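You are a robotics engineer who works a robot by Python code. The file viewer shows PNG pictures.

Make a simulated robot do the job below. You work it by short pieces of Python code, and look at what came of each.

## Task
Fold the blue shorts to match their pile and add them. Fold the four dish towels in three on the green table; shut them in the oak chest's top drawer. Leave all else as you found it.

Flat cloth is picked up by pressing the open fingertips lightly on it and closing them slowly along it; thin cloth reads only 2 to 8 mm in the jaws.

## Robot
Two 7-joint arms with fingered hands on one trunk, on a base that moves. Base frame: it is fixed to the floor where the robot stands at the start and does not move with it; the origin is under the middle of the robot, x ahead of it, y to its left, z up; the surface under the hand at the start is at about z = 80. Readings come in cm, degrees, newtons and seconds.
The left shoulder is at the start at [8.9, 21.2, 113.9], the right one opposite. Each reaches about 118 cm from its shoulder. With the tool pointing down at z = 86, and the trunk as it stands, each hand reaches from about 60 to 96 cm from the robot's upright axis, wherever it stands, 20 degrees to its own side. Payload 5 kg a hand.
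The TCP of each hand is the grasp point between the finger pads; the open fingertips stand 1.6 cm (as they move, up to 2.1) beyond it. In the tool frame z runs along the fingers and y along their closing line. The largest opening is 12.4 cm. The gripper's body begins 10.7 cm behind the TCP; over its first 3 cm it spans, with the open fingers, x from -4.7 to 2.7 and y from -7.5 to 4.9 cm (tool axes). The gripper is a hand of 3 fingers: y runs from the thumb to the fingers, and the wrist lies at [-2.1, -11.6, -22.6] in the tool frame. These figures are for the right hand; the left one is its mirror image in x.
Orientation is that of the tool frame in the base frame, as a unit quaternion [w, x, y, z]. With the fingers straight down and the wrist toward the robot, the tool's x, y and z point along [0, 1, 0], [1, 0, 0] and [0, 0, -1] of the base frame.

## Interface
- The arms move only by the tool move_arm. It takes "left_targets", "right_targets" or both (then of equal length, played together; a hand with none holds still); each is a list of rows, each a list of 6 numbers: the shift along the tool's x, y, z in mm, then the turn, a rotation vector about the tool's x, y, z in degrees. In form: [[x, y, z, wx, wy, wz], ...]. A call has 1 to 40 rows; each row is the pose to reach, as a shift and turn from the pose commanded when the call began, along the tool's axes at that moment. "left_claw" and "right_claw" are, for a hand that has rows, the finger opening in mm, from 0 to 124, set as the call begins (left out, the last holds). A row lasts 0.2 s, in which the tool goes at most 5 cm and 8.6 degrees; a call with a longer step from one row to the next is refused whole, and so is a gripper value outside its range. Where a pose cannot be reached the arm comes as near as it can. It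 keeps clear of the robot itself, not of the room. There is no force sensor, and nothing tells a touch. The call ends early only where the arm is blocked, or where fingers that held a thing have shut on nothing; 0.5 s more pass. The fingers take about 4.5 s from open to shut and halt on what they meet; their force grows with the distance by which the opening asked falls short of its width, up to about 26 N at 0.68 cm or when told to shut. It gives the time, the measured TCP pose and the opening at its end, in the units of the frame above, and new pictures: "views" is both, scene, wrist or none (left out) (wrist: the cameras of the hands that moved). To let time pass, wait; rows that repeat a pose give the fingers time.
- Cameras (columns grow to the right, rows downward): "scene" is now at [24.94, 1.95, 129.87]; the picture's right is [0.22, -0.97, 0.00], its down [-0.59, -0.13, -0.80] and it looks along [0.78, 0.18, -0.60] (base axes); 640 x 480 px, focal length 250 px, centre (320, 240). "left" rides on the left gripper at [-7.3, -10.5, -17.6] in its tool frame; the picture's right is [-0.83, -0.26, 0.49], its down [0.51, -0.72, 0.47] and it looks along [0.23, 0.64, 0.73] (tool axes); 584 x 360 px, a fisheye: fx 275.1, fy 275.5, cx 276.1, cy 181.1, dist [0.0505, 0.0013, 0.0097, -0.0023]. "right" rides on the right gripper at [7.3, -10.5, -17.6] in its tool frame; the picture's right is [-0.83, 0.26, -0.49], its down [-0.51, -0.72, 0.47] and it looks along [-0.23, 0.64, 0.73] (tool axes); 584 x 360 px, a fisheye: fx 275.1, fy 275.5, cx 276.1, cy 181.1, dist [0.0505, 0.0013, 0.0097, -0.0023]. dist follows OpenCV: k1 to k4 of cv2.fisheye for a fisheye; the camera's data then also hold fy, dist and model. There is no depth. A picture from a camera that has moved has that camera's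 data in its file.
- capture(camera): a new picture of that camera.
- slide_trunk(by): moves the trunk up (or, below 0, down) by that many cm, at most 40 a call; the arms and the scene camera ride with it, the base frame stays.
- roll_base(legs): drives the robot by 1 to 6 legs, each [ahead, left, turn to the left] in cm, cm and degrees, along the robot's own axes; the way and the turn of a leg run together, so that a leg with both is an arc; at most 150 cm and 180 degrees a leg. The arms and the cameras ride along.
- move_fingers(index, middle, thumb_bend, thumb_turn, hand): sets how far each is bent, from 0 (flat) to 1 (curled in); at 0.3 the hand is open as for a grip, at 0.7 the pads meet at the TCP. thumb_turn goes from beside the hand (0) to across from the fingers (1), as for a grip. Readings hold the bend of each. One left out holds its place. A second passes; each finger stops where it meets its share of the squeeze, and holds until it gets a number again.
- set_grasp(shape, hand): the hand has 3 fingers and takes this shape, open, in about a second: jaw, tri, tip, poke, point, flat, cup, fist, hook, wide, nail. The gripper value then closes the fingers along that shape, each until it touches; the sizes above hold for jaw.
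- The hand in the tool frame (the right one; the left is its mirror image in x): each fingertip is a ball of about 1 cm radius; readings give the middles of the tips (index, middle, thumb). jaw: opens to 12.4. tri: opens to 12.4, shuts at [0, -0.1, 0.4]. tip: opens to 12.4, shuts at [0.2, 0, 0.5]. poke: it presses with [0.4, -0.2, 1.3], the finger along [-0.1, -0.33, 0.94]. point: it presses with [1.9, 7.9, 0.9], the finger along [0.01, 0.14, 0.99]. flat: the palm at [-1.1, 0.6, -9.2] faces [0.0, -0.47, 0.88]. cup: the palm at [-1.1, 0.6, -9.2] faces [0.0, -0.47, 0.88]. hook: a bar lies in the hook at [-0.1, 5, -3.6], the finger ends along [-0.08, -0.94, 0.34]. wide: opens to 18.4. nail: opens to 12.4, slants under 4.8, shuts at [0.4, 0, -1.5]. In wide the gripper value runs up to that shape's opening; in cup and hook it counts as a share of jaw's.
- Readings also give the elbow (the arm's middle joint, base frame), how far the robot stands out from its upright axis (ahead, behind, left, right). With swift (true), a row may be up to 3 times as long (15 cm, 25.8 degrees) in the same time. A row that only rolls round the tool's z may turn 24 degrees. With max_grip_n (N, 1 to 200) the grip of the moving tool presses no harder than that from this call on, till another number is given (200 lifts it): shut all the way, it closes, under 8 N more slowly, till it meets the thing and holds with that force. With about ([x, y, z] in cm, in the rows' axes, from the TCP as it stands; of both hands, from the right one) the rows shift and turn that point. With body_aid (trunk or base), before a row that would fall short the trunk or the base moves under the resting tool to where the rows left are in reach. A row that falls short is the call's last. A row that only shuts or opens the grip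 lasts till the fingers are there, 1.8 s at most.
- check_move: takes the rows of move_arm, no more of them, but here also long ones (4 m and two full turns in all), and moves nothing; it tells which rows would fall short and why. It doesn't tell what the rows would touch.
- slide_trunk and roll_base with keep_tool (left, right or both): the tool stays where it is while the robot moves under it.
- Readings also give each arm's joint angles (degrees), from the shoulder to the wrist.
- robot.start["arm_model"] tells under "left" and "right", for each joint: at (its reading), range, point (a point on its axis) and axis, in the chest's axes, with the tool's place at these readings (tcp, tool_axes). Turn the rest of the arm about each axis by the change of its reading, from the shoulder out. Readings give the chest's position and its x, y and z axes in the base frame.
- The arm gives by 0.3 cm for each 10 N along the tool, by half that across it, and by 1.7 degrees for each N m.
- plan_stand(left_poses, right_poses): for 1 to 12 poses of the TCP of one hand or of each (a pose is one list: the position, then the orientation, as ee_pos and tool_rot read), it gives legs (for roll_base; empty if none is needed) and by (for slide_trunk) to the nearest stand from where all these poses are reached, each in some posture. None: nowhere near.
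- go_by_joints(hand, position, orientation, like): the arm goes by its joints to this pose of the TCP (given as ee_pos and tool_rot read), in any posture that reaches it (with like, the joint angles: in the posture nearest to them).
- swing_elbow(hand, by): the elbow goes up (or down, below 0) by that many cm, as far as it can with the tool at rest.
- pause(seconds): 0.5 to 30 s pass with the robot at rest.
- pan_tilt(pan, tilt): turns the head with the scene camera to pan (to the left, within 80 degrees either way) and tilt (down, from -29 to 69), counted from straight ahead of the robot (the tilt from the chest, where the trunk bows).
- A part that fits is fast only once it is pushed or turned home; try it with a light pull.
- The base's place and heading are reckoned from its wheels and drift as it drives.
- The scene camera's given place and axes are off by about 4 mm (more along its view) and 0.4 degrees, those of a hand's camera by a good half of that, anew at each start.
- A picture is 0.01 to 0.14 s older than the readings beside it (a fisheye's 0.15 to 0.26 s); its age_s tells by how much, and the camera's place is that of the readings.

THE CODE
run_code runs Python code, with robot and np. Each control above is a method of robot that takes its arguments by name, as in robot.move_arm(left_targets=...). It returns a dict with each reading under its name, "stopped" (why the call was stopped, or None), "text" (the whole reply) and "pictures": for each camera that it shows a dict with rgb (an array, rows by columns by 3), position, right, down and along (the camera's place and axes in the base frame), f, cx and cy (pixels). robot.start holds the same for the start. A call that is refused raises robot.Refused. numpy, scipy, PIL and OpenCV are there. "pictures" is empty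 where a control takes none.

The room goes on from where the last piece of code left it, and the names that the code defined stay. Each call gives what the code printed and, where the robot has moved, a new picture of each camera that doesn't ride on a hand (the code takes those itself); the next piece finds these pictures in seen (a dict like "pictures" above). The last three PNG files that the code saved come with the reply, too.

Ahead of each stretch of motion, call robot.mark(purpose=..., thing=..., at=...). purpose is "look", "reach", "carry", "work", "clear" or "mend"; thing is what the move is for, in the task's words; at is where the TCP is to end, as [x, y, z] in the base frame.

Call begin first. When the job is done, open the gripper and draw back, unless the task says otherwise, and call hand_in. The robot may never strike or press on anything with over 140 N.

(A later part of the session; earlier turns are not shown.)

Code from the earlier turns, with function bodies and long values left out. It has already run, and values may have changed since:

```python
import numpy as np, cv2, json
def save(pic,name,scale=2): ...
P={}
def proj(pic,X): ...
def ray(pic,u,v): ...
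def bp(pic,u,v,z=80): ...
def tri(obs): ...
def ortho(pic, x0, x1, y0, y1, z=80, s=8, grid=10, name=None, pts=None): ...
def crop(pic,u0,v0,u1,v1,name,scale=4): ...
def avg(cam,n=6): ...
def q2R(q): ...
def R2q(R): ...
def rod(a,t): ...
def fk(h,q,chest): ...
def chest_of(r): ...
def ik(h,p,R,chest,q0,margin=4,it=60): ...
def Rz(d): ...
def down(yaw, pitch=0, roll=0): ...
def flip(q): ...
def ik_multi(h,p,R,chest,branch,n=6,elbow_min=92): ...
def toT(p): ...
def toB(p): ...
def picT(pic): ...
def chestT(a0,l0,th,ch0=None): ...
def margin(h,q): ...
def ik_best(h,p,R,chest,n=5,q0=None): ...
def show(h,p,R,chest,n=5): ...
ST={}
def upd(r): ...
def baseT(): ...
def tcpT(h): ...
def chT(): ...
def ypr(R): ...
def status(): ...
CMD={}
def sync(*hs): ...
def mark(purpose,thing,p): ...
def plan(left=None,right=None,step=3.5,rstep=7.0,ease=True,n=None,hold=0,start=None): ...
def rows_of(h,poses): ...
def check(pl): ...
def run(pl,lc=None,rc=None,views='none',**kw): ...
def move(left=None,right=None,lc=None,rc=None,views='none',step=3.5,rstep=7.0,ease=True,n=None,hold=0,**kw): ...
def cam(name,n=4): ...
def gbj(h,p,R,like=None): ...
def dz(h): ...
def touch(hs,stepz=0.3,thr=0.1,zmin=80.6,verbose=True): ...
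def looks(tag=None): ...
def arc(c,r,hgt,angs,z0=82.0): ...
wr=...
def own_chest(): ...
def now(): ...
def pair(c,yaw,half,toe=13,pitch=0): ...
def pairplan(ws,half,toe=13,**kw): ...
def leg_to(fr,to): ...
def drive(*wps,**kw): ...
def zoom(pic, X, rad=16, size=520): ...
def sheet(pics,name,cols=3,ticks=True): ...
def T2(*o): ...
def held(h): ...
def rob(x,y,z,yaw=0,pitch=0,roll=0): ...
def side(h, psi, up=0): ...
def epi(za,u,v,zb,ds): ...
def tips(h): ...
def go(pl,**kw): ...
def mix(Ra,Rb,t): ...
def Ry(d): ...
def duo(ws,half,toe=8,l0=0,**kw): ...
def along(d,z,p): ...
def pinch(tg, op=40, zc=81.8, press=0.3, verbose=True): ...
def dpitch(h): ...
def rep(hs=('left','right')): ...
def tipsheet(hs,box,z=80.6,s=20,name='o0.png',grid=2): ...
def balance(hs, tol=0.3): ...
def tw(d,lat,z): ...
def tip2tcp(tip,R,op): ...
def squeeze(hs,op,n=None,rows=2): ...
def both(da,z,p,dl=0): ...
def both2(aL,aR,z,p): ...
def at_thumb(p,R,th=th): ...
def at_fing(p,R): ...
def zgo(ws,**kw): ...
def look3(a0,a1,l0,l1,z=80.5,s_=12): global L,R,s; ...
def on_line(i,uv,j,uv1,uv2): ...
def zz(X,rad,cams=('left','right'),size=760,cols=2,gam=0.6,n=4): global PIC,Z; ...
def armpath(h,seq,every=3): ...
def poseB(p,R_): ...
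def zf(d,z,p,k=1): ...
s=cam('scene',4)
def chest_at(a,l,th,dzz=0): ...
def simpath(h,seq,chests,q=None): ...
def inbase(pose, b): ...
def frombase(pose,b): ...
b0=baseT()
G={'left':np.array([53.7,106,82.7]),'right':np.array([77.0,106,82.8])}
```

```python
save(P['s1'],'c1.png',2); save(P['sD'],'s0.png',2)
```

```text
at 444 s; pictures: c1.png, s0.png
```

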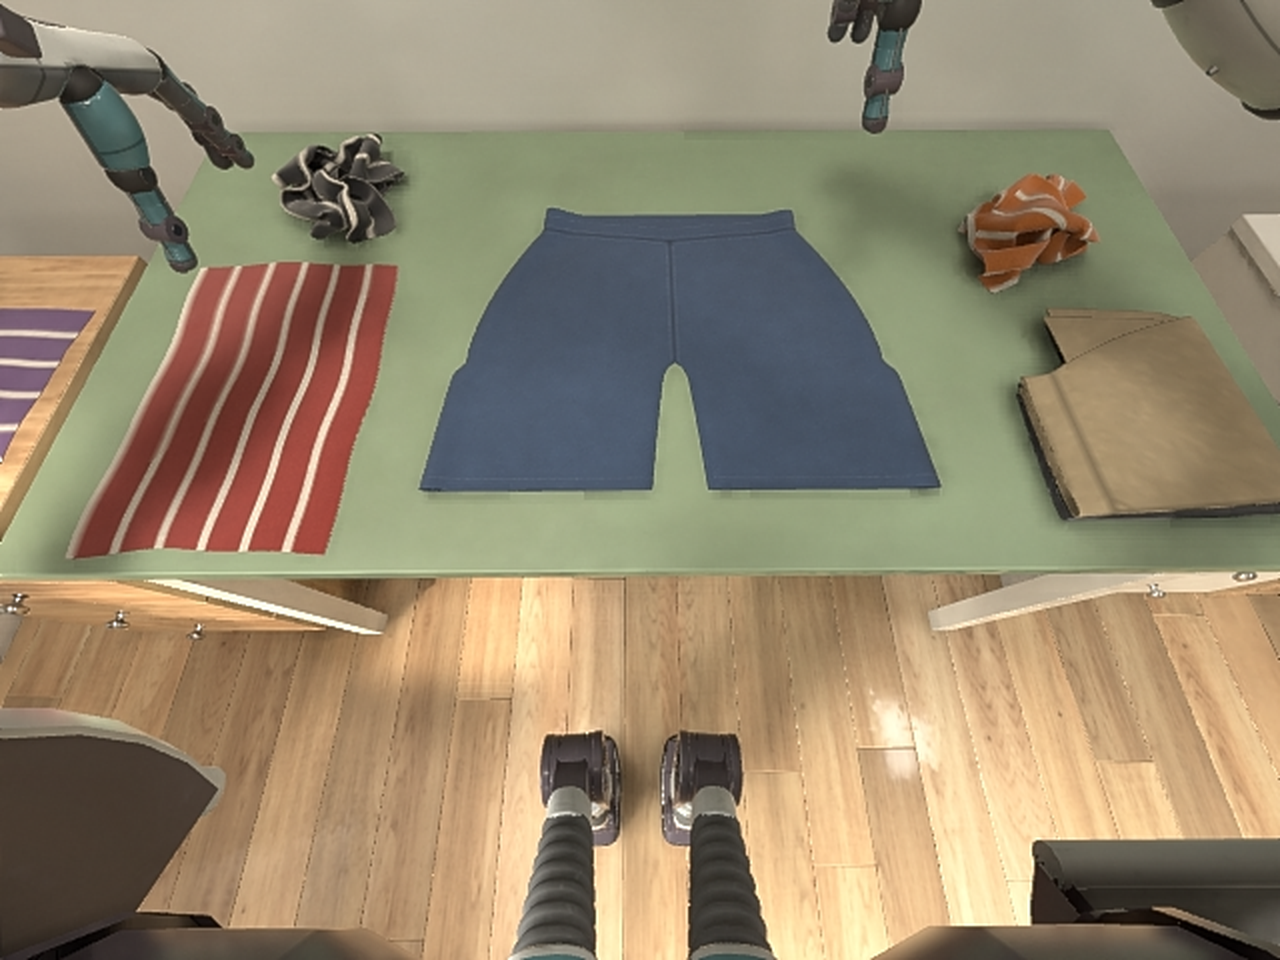

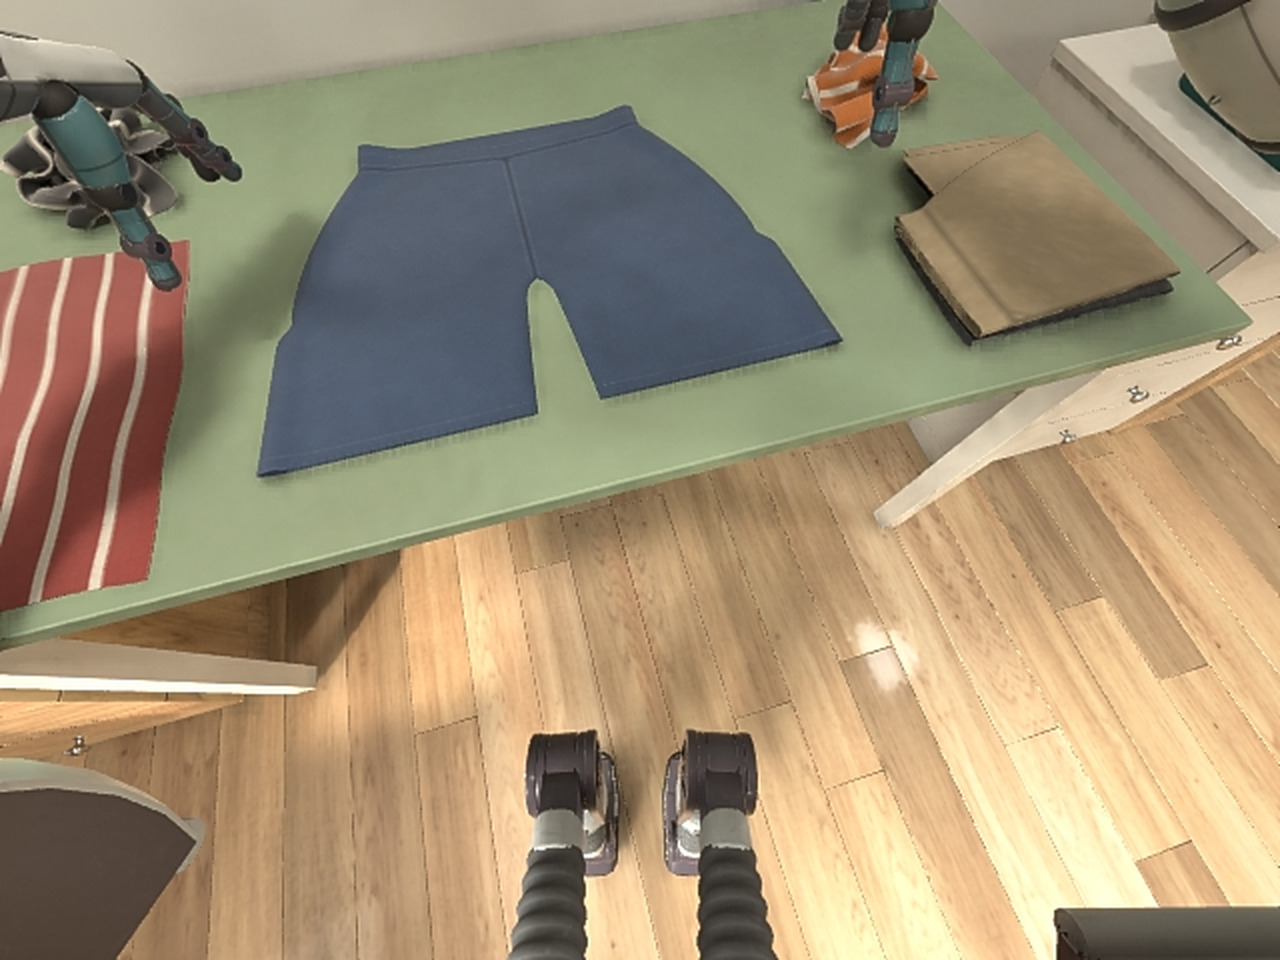

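```python
mark('reach','purple dish towel',(65.3,106,82.7))
r=drive((10,55,55)); status()
s=cam('scene',4); save(s,'s0.png',2)
ortho(s,35,100,60,130,z=81.6,s=12,grid=5,name='o1.png')
```

```text
t 446.4 base [10.4, 54.5, 54.8] chest [9.9, 54.0, 137.6] bow 8.7 travel [-55.6, 0.8] stopped None
   left [38.3, 114.15, 97.39] [53.0, 10.4, 0.1] w 3.83 q [101, 44, -120, 120, 24, -64, 101] elbow [-10, 116, 137]
  right [56.46, 100.76, 97.66] [56.1, 10.2, -0.1] w 3.95 q [37, 34, -42, 120, 12, -83, 48] elbow [61, 47, 103]
at 446 s; pictures: scene, s0.png, o1.png
```

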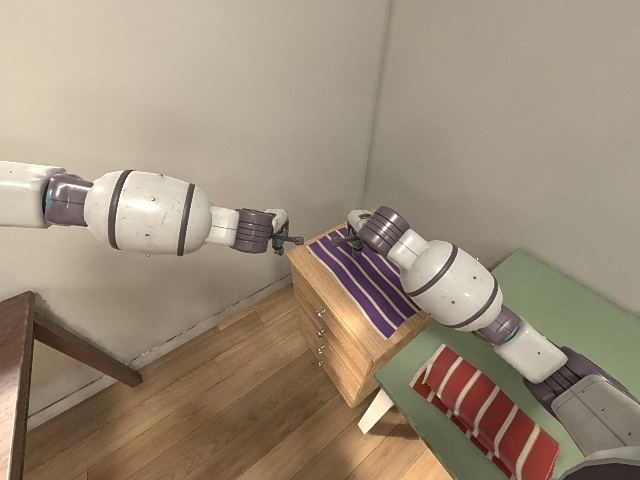

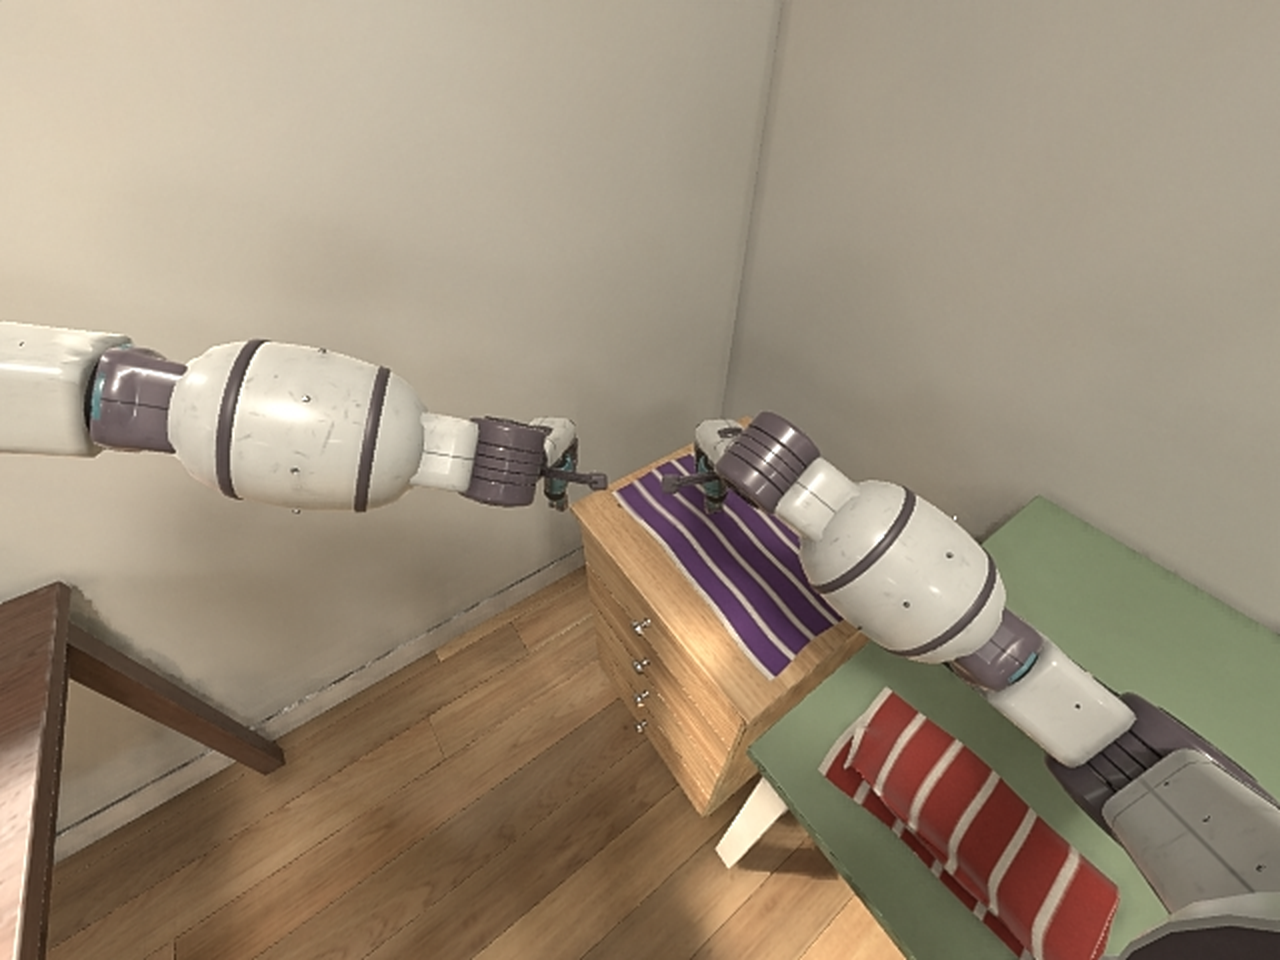

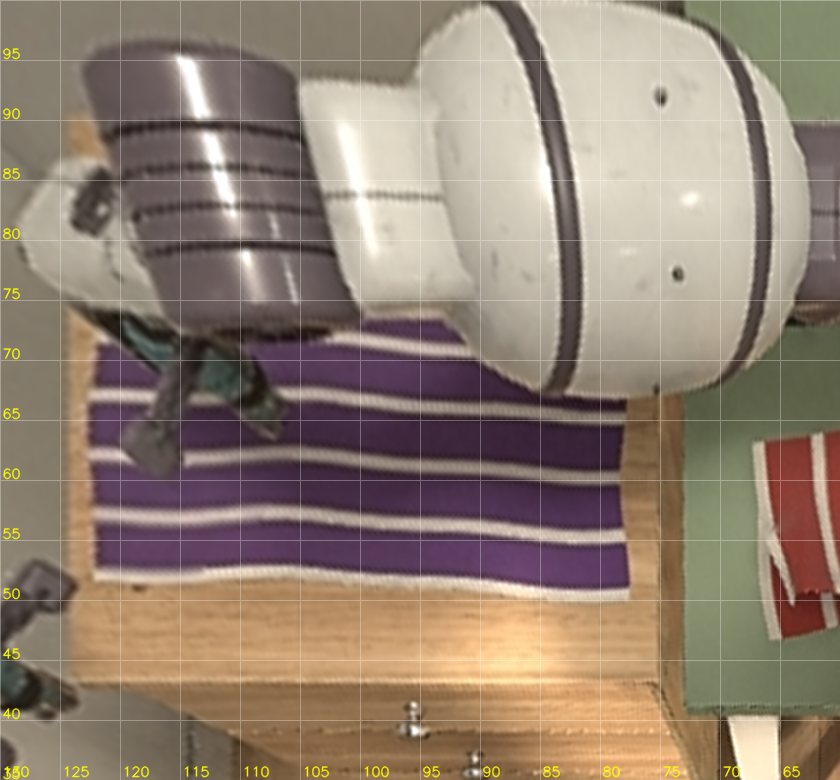

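```python
P['chest2']=s
leg=bp(s,136,386,0); print('brown leg',leg,'corner',[np.round(bp(s,33,293,z),1) for z in (70,75,80)],[np.round(bp(s,22,479,z),1) for z in (70,75,80)])
sync()
pl=plan(left=[((53.9,106.3,91),down(90,0))],right=[((77.0,106.3,91),down(90,0))])
print(check(pl)); armpath('right',pl['right']); armpath('left',pl['left'])
```

```text
brown leg [-42.92661564 153.95740605   0.        ] corner [array([-43. , 172.4,  70. ]), array([-39.4, 166. ,  75. ]), array([-35.8, 159.6,  80. ])] [array([-41.4, 107.1,  70. ]), array([-37.9, 104.5,  75. ]), array([-34.4, 102. ,  80. ])]
every row is in reach
left fingertips at the last pose, as now bent (base frame): [[24.0, 119.9, 90.5], [21.5, 119.3, 90.5], [24.7, 113.8, 90.6]]
right fingertips at the last pose, as now bent (base frame): [[44.6, 125.5, 90.5], [46.8, 126.2, 90.5], [47.0, 119.9, 90.7]]
right 0 e 0.0 [38, 35, -41, 119, 14, -81, 47] elbow [62, 47, 103] wrist [51, 87, 118]
right 3 e 0.0 [43, 39, -41, 106, 32, -67, 28] elbow [65, 46, 107] wrist [62, 89, 116]
right 6 e 0.0 [51, 40, -44, 87, 54, -59, 0] elbow [68, 50, 111] wrist [75, 93, 114]
right 8 e 0.0 [55, 38, -45, 78, 62, -59, -13] elbow [68, 52, 112] wrist [79, 95, 114]
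left 0 e 0.0 [100, 43, -119, 119, 25, -66, 102] elbow [-9, 116, 137] wrist [29, 102, 117]
left 3 e 0.0 [96, 31, -115, 111, 34, -78, 112] elbow [1, 115, 134] wrist [38, 99, 116]
left 6 e 0.0 [91, 19, -110, 99, 44, -87, 121] elbow [10, 112, 130] wrist [48, 96, 114]
left 8 e 0.0 [90, 15, -108, 94, 47, -90, 123] elbow [13, 111, 129] wrist [52, 95, 114]
at 446 s; pictures: scene
```

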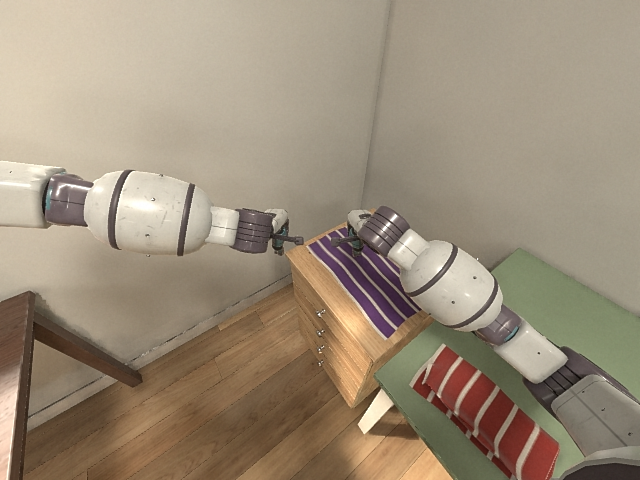

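```python
go(pl,lc=40,rc=40); status()
look3(40,95,70,130,z=81.6,s_=10)
```

```text
t 448.7 base [10.4, 54.5, 54.8] chest [9.9, 54.0, 137.5] bow 8.7 travel [-55.6, 0.8] stopped None
   left [53.86, 106.3, 91.0] [90.0, 0.0, 0.1] w 3.83 q [89, 15, -107, 94, 47, -90, 123] elbow [13, 111, 128]
  right [76.98, 106.39, 91.04] [89.8, 0.0, 0.2] w 3.95 q [54, 37, -44, 78, 61, -60, -13] elbow [68, 52, 111]
at 449 s; pictures: scene, o1.png, w0.png
```

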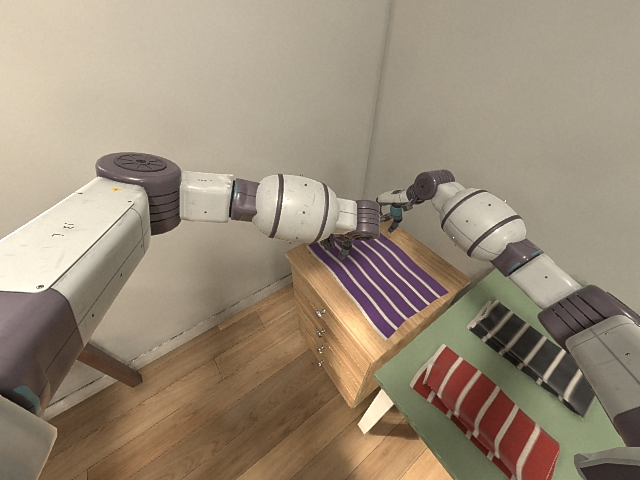

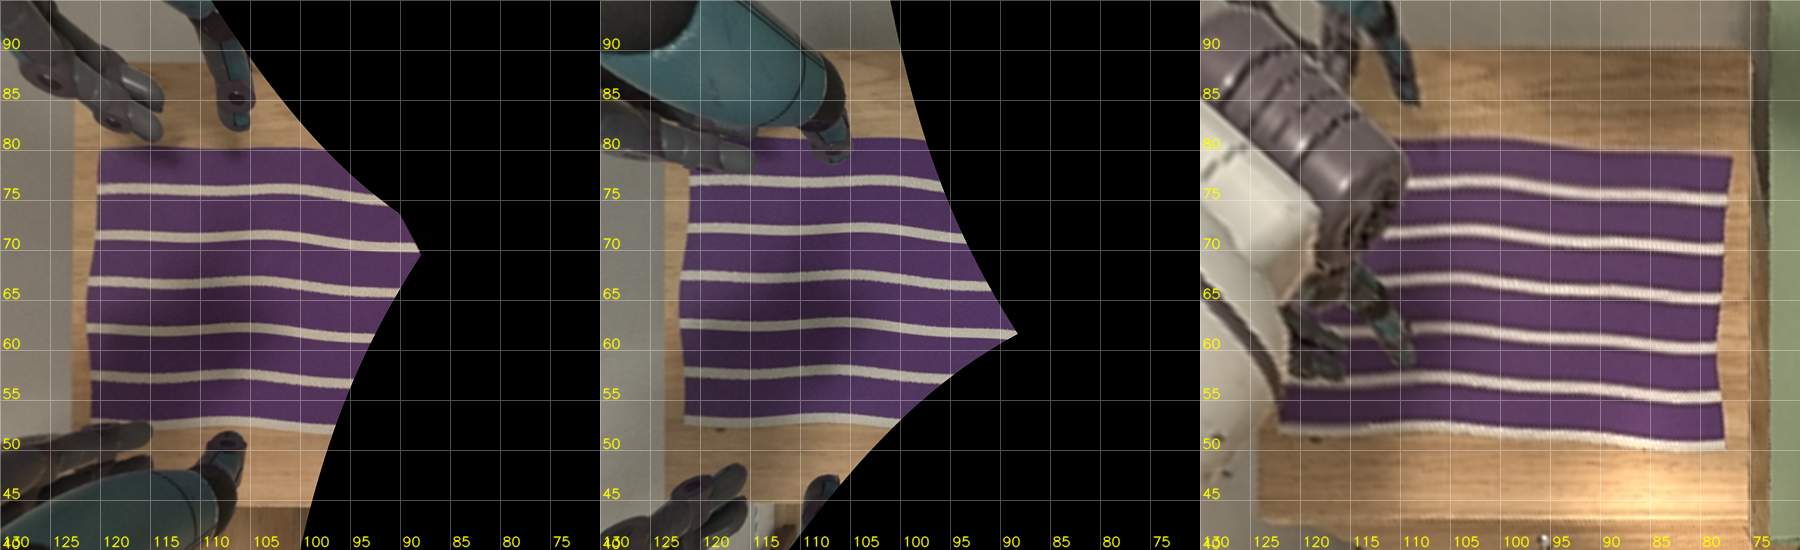

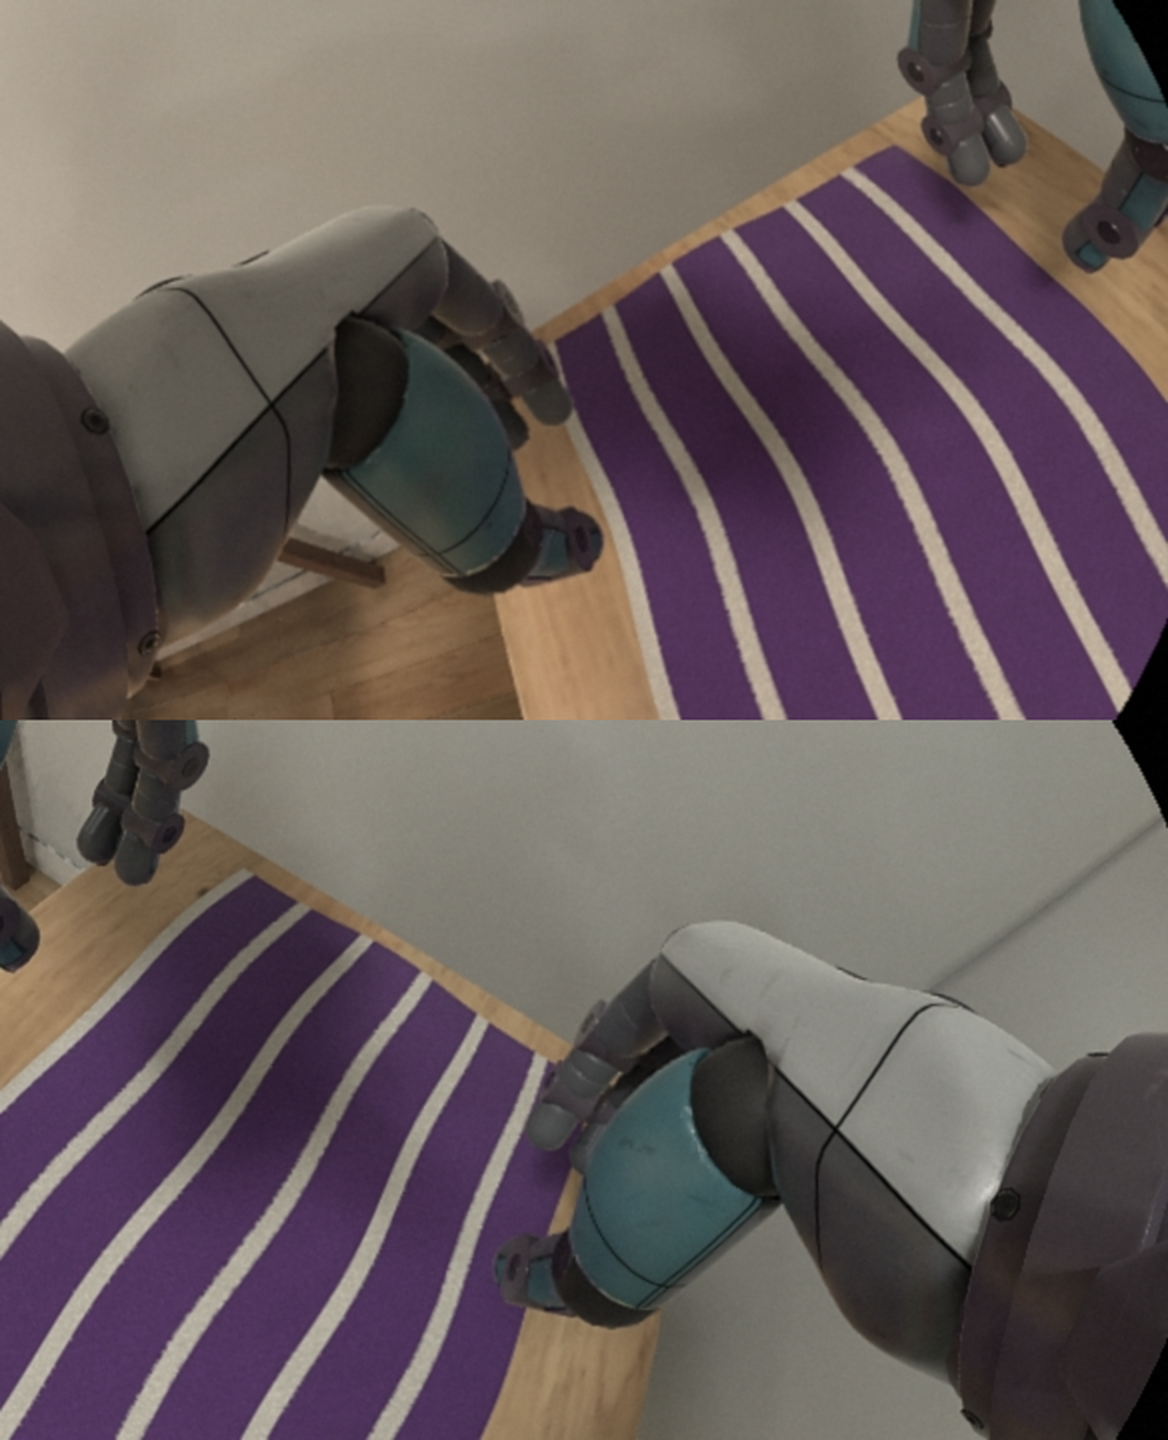

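```python
go(plan(left=[((54.8,106.8,85.0),down(90,0)),((54.8,106.8,82.5),down(90,0))],right=[((78.6,106.8,85.1),down(90,0)),((78.6,106.8,82.6),down(90,0))],step=2.5)); rep()
zz([np.array([54.8,106.8,81.]),np.array([78.6,106.8,81.]),np.array([54.8,106.8,81.]),np.array([78.6,106.8,81.])],7,cams=('left','right','right','left'),size=600)
```

```text
left z 82.48 dz -0.02 dpitch -0.00 w 3.83 tips y,z [(3.04, 0.46), (3.04, 0.49), (-3.15, 0.39)]
    right z 82.68 dz 0.08 dpitch 0.02 w 3.95 tips y,z [(2.99, 0.45), (2.98, 0.52), (-3.17, 0.32)]
at 451 s; pictures: scene, z.png
```

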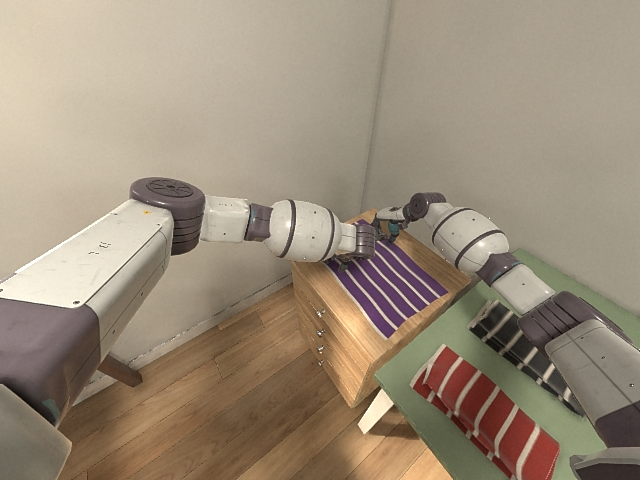

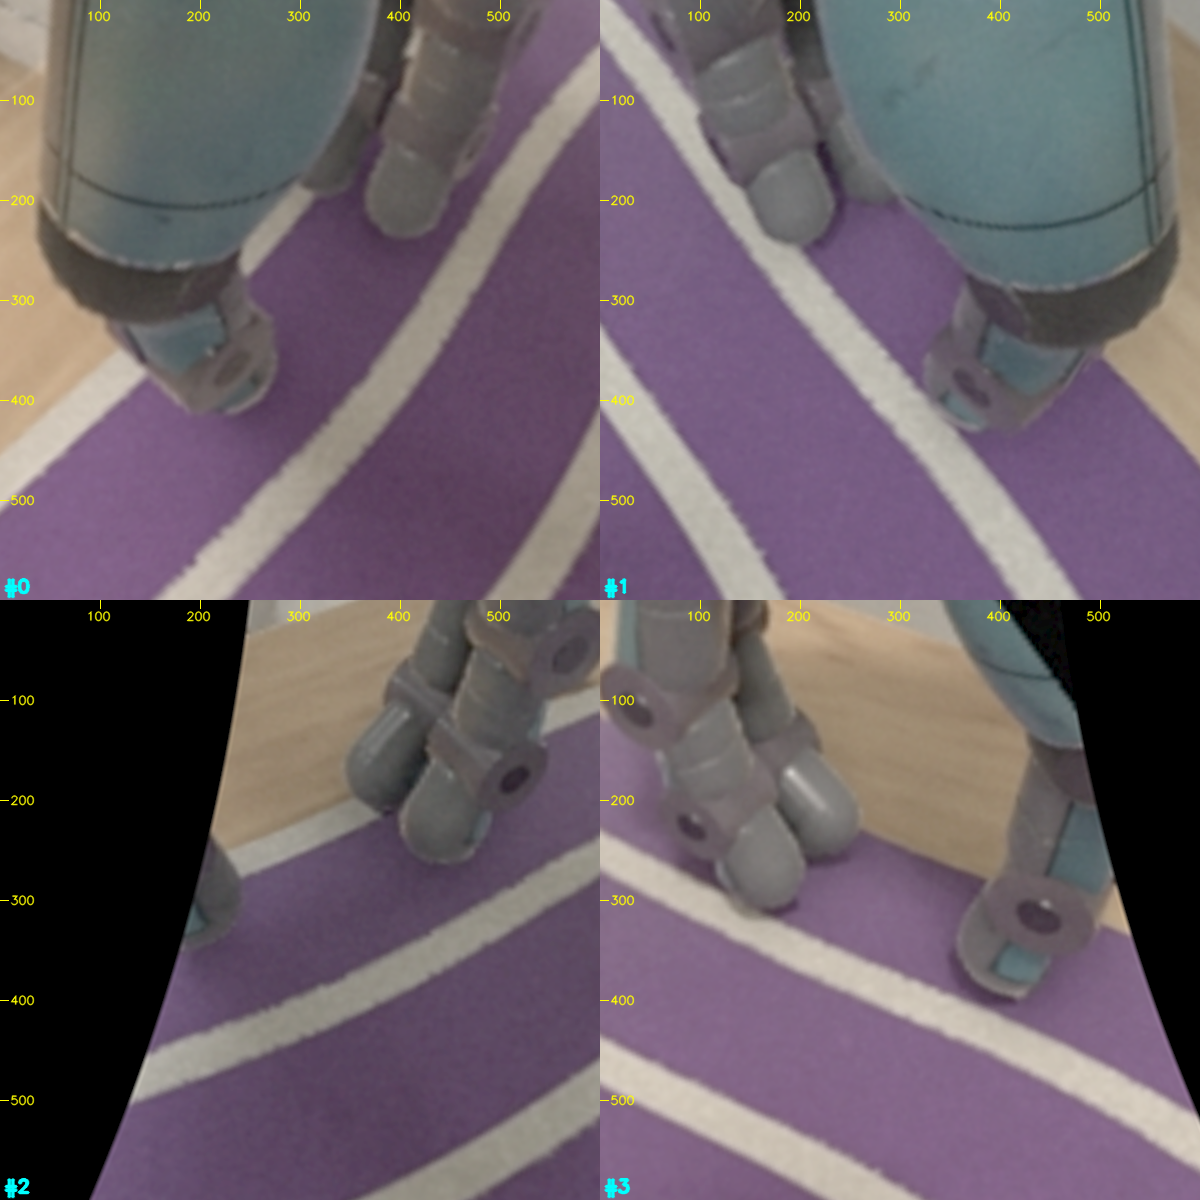

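```python
go(plan(left=[CMD['left'][0]-[0,0,0.6]],right=[CMD['right'][0]-[0,0,0.5]],ease=False)); rep()
```

```text
left z 81.91 dz 0.01 dpitch -0.00 w 3.83 tips y,z [(3.04, 0.46), (3.04, 0.49), (-3.15, 0.39)]
    right z 82.13 dz 0.03 dpitch 0.02 w 3.95 tips y,z [(2.99, 0.45), (2.94, 0.43), (-3.17, 0.32)]
at 452 s; pictures: scene
```

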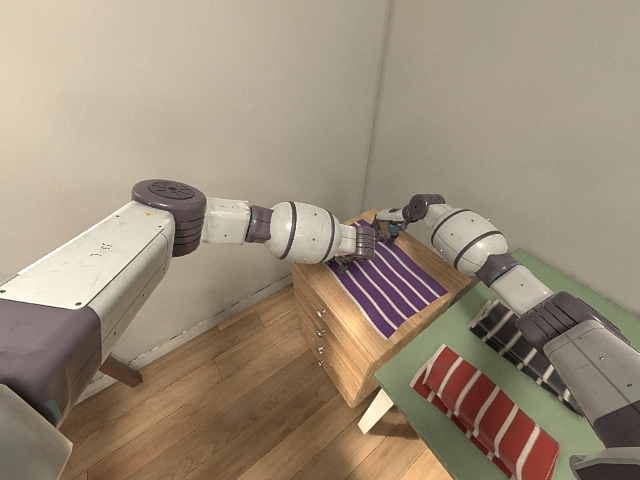

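```python
go(plan(left=[np.r_[CMD['left'][0][:2],81.3]],right=[np.r_[CMD['right'][0][:2],81.6]],ease=False)); rep()
```

```text
dev left [-0.02  0.08  0.31]
  dev right [0.02 0.06 0.4 ]
    left z 81.61 dz 0.31 dpitch 0.10 w 3.86 tips y,z [(3.04, 0.49), (3.04, 0.49), (-3.15, 0.39)]
    right z 82.00 dz 0.40 dpitch 0.24 w 3.96 tips y,z [(2.99, 0.45), (2.94, 0.43), (-3.17, 0.32)]
at 452 s; pictures: scene
```

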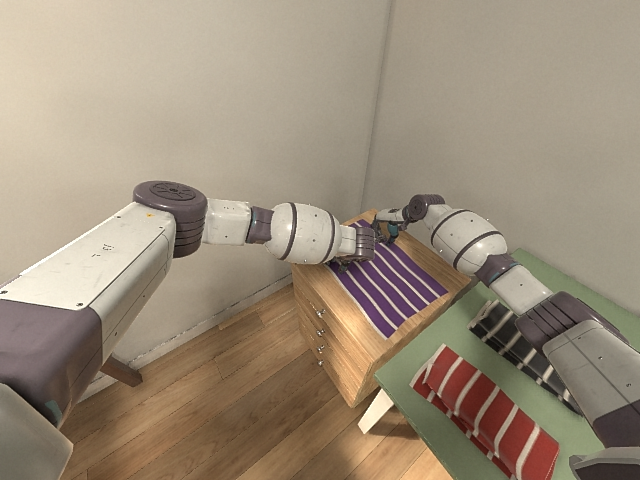

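```python
H2=('left','right')
squeeze(H2,20,6); rep()
zz([np.array([54.8,106.8,81.]),np.array([78.6,106.8,81.]),np.array([54.8,106.8,81.]),np.array([78.6,106.8,81.])],7,cams=('left','right','right','left'),size=600)
```

```text
dev left [-0.08  0.12  0.25]
  dev right [-0.07  0.11  0.33]
    left z 81.55 dz 0.25 dpitch 0.21 w 1.68 tips y,z [(1.39, 0.35), (1.67, 0.49), (-1.6, 0.26)]
    right z 81.93 dz 0.33 dpitch 0.36 w 1.89 tips y,z [(1.54, 0.36), (1.63, 0.42), (-1.62, 0.22)]
at 454 s; pictures: scene, z.png
```

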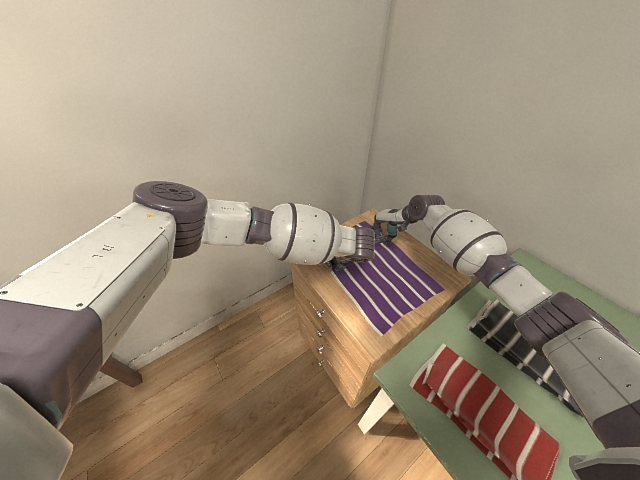

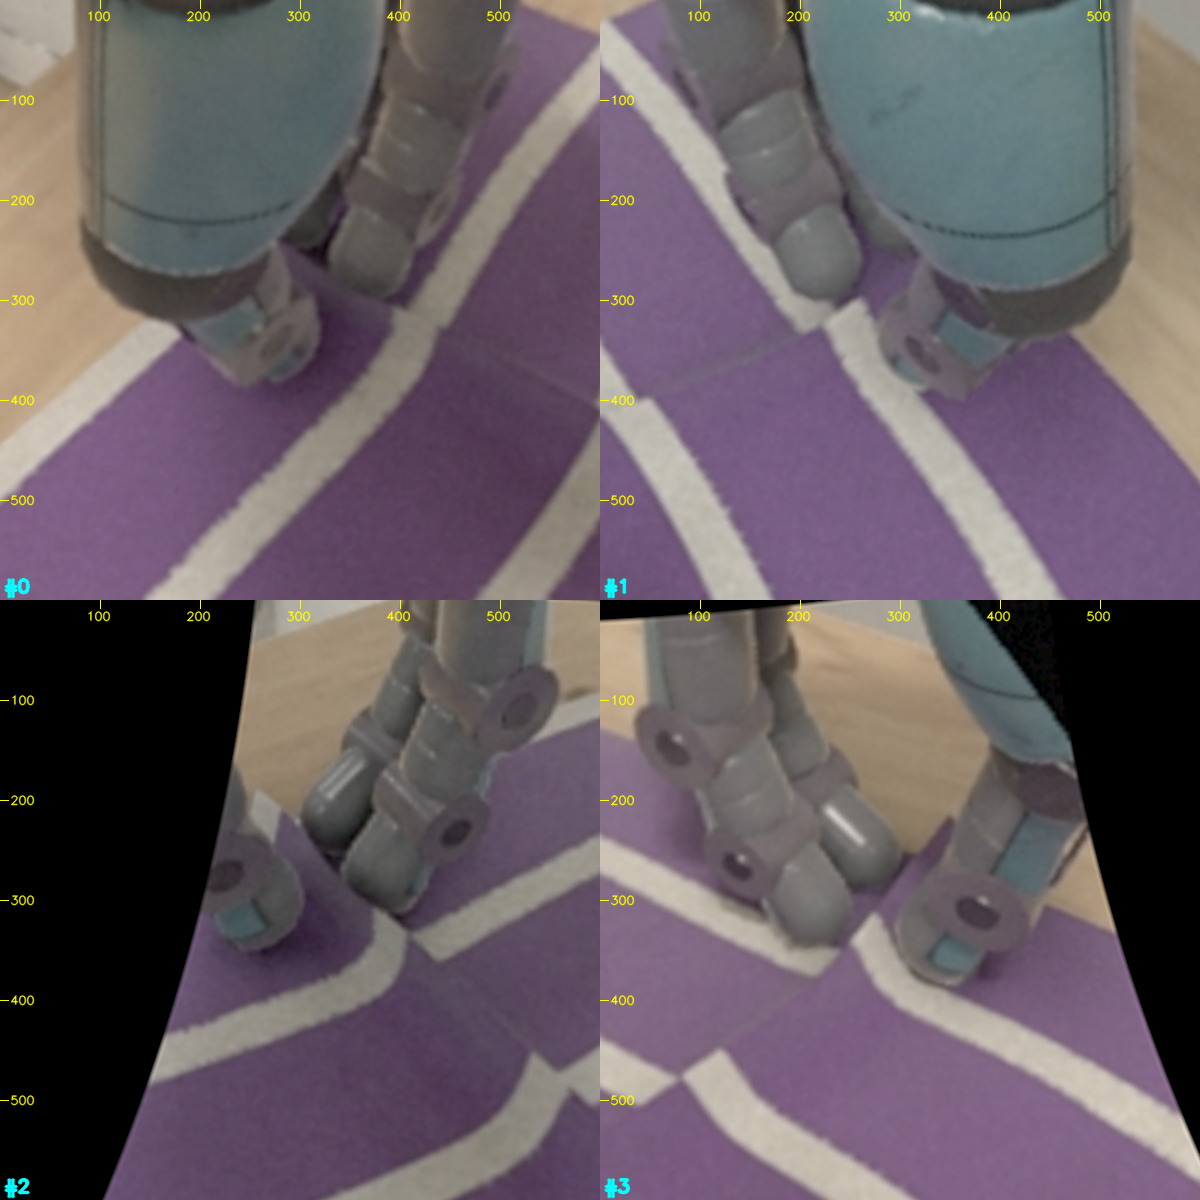

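```python
squeeze(H2,0,200); print(held('left'),held('right')); rep()
mark('carry','purple dish towel',(46,18,112))
hl=11.9
def rpair(x,y,z,yaw=0,pitch=0,half=hl,toe=0):
    p,R_=rob(x,y,z); return pair(p,baseT()[2]+yaw,half,toe,pitch)
W=[pair((66.7,106.0,88),90,hl,0,0),pair((66.0,101.5,100),88,hl,0,2),pair((62,99,112),78,hl,0,6),rpair(64,-4,117,0,10)]
pl=plan(left=[w[0] for w in W],right=[w[1] for w in W],step=3.0,rstep=5)
print(len(pl['left']),check(pl)[:200]); armpath('right',pl['right']); armpath('left',pl['left'])
print([round(float(np.linalg.norm(a[0]-b[0])),1) for a,b in zip(pl['left'],pl['right'])])
```

```text
dev left [-0.06  0.1   0.23]
  dev right [-0.03  0.04  0.31]
1.81 1.9
    left z 81.53 dz 0.23 dpitch 0.21 w 0.66 tips y,z [(1.04, 0.43), (0.77, 0.24), (-0.91, 0.13)]
    right z 81.91 dz 0.31 dpitch 0.24 w 0.75 tips y,z [(1.02, 0.45), (0.96, 0.43), (-0.91, 0.12)]
19 every row is in reach
left fingertips at the last pose, as now bent (base frame): [[11.0, 119.0, 116.7], [8.8, 119.5, 116.9], [9.7, 117.4, 116.7]]
right fingertips at the last pose, as now bent (base 
right 0 e 0.0 [52, 34, -44, 67, 63, -53, -21] elbow [66, 54, 109] wrist [81, 95, 105]
right 3 e 0.0 [53, 38, -43, 76, 63, -58, -15] elbow [68, 51, 111] wrist [81, 94, 113]
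right 6 e 0.0 [53, 44, -40, 87, 63, -63, -8] elbow [70, 47, 114] wrist [80, 90, 120]
right 9 e 0.0 [53, 50, -37, 99, 62, -66, 3] elbow [71, 43, 116] wrist [77, 85, 128]
right 12 e 0.0 [54, 53, -35, 111, 56, -72, 19] elbow [72, 41, 118] wrist [71, 82, 134]
right 15 e 0.0 [56, 49, -37, 122, 42, -85, 42] elbow [72, 45, 117] wrist [61, 83, 137]
right 18 e 0.0 [58, 43, -41, 127, 33, -96, 53] elbow [70, 49, 115] wrist [53, 84, 137]
left 0 e 0.0 [83, 12, -111, 85, 43, -85, 124] elbow [15, 109, 124] wrist [53, 95, 105]
left 3 e 0.0 [89, 13, -108, 93, 46, -90, 123] elbow [14, 110, 128] wrist [53, 94, 113]
left 6 e 0.0 [93, 14, -105, 100, 50, -97, 124] elbow [14, 111, 132] wrist [52, 90, 120]
left 9 e 0.0 [99, 16, -103, 107, 52, -100, 121] elbow [13, 112, 137] wrist [49, 89, 128]
left 12 e 0.0 [105, 22, -101, 117, 52, -99, 115] elbow [8, 113, 142] wrist [44, 89, 134]
left 15 e 0.0 [109, 35, -102, 124, 48, -87, 101] elbow [-3, 115, 144] wrist [36, 95, 137]
left 18 e 0.0 [110, 45, -103, 125, 46, -77, 89] elbow [-11, 115, 144] wrist [30, 100, 137]
[23.8, 23.8, 23.8, 23.8, 23.8, 23.8, 23.8, 23.8, 23.8, 23.9, 23.9, 23.9, 23.7, 23.4, 23.3, 23.3, 23.5, 23.7, 23.8]
at 455 s; pictures: scene
```

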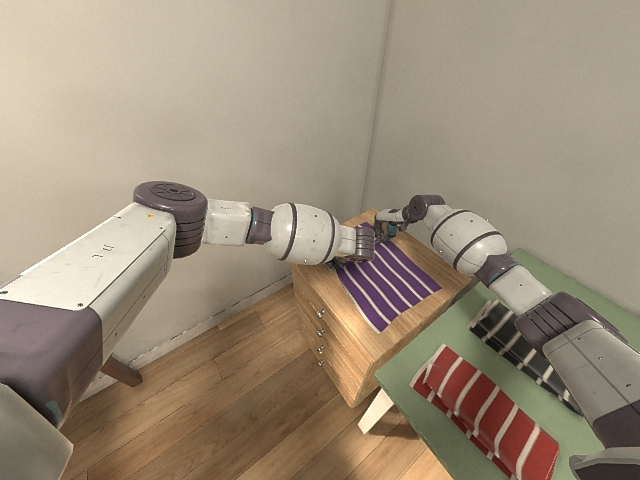

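```python
W=[pair((66.7,106.0,88),90,hl,0,0),pair((66.0,101.5,100),88,hl,0,3),pair((62.5,100,111),78,hl,0,8),rpair(67,-3,116.5,0,10)]
pl=plan(left=[w[0] for w in W],right=[w[1] for w in W],step=3.0,rstep=5)
go(pl); status(); print(held('left'),held('right'))
s=cam('scene',4); save(s,'s0.png',2)
```

```text
t 459.4 base [10.4, 54.5, 54.8] chest [9.9, 54.1, 137.5] bow 8.8 travel [-55.6, 0.8] stopped None
   left [41.61, 114.49, 116.5] [54.8, 10.2, -0.1] w 0.0 q [110, 45, -104, 122, 46, -73, 87] elbow [-11, 115, 144]
  right [61.14, 100.78, 116.54] [54.6, 9.9, 0.1] w 0.32 q [59, 40, -41, 122, 31, -95, 51] elbow [70, 52, 115]
1.37 1.77
at 460 s; pictures: scene, s0.png
```

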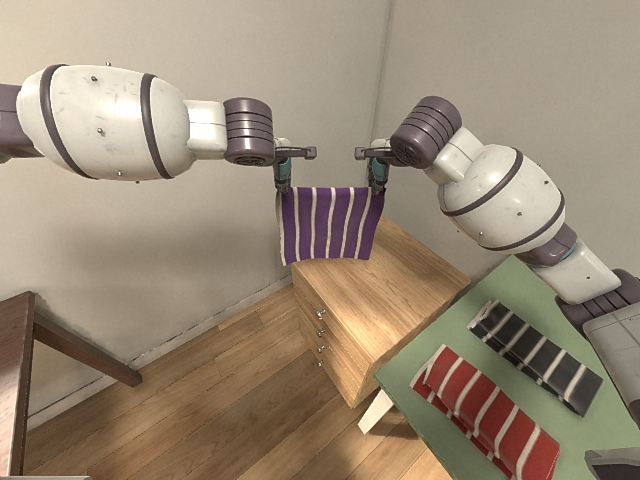

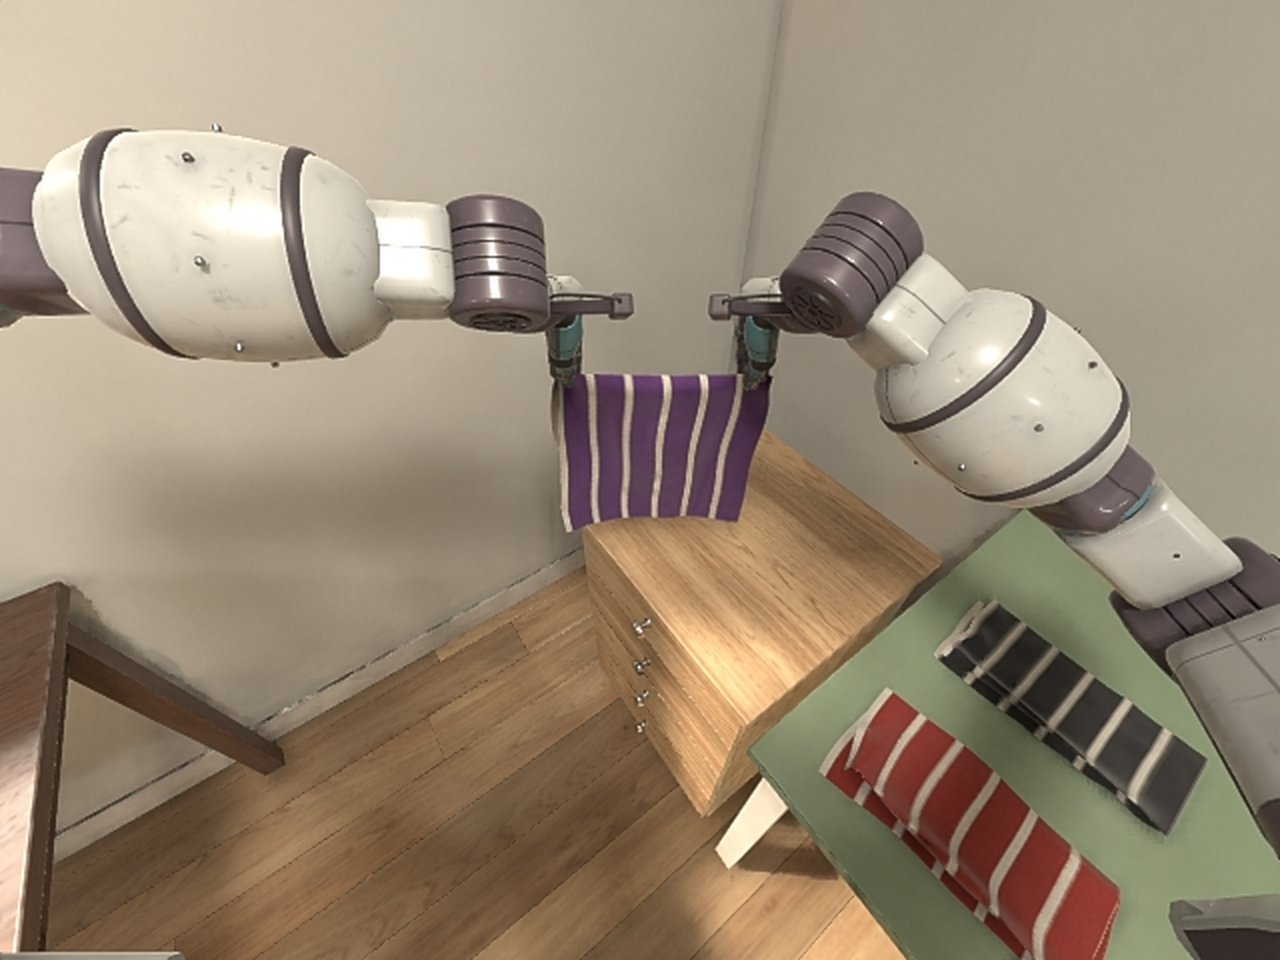

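```python
mark('carry','purple dish towel',(46,18,110))
r=drive((-15,21,0)); status(); print(held('left'),held('right'))
s=cam('scene',4); save(s,'s0.png',2)
ortho(s,35,100,-30,75,z=80.5,s=10,grid=5,name='o1.png')
L=cam('left',4); R=cam('right',4); wr(L,R,'w0.png')
```

```text
t 463.0 base [-15.3, 21.8, -0.2] chest [-16.1, 21.6, 137.5] bow 8.7 travel [-55.5, 0.8] stopped None
   left [51.58, 30.52, 116.5] [0.0, 10.0, -0.0] w 0.0 q [110, 45, -104, 122, 46, -73, 87] elbow [22, 74, 144]
  right [51.58, 6.59, 116.57] [0.1, 9.9, -0.3] w 0.32 q [59, 40, -42, 122, 31, -95, 51] elbow [17, -29, 115]
1.23 1.77
at 464 s; pictures: scene, s0.png, o1.png, w0.png
```

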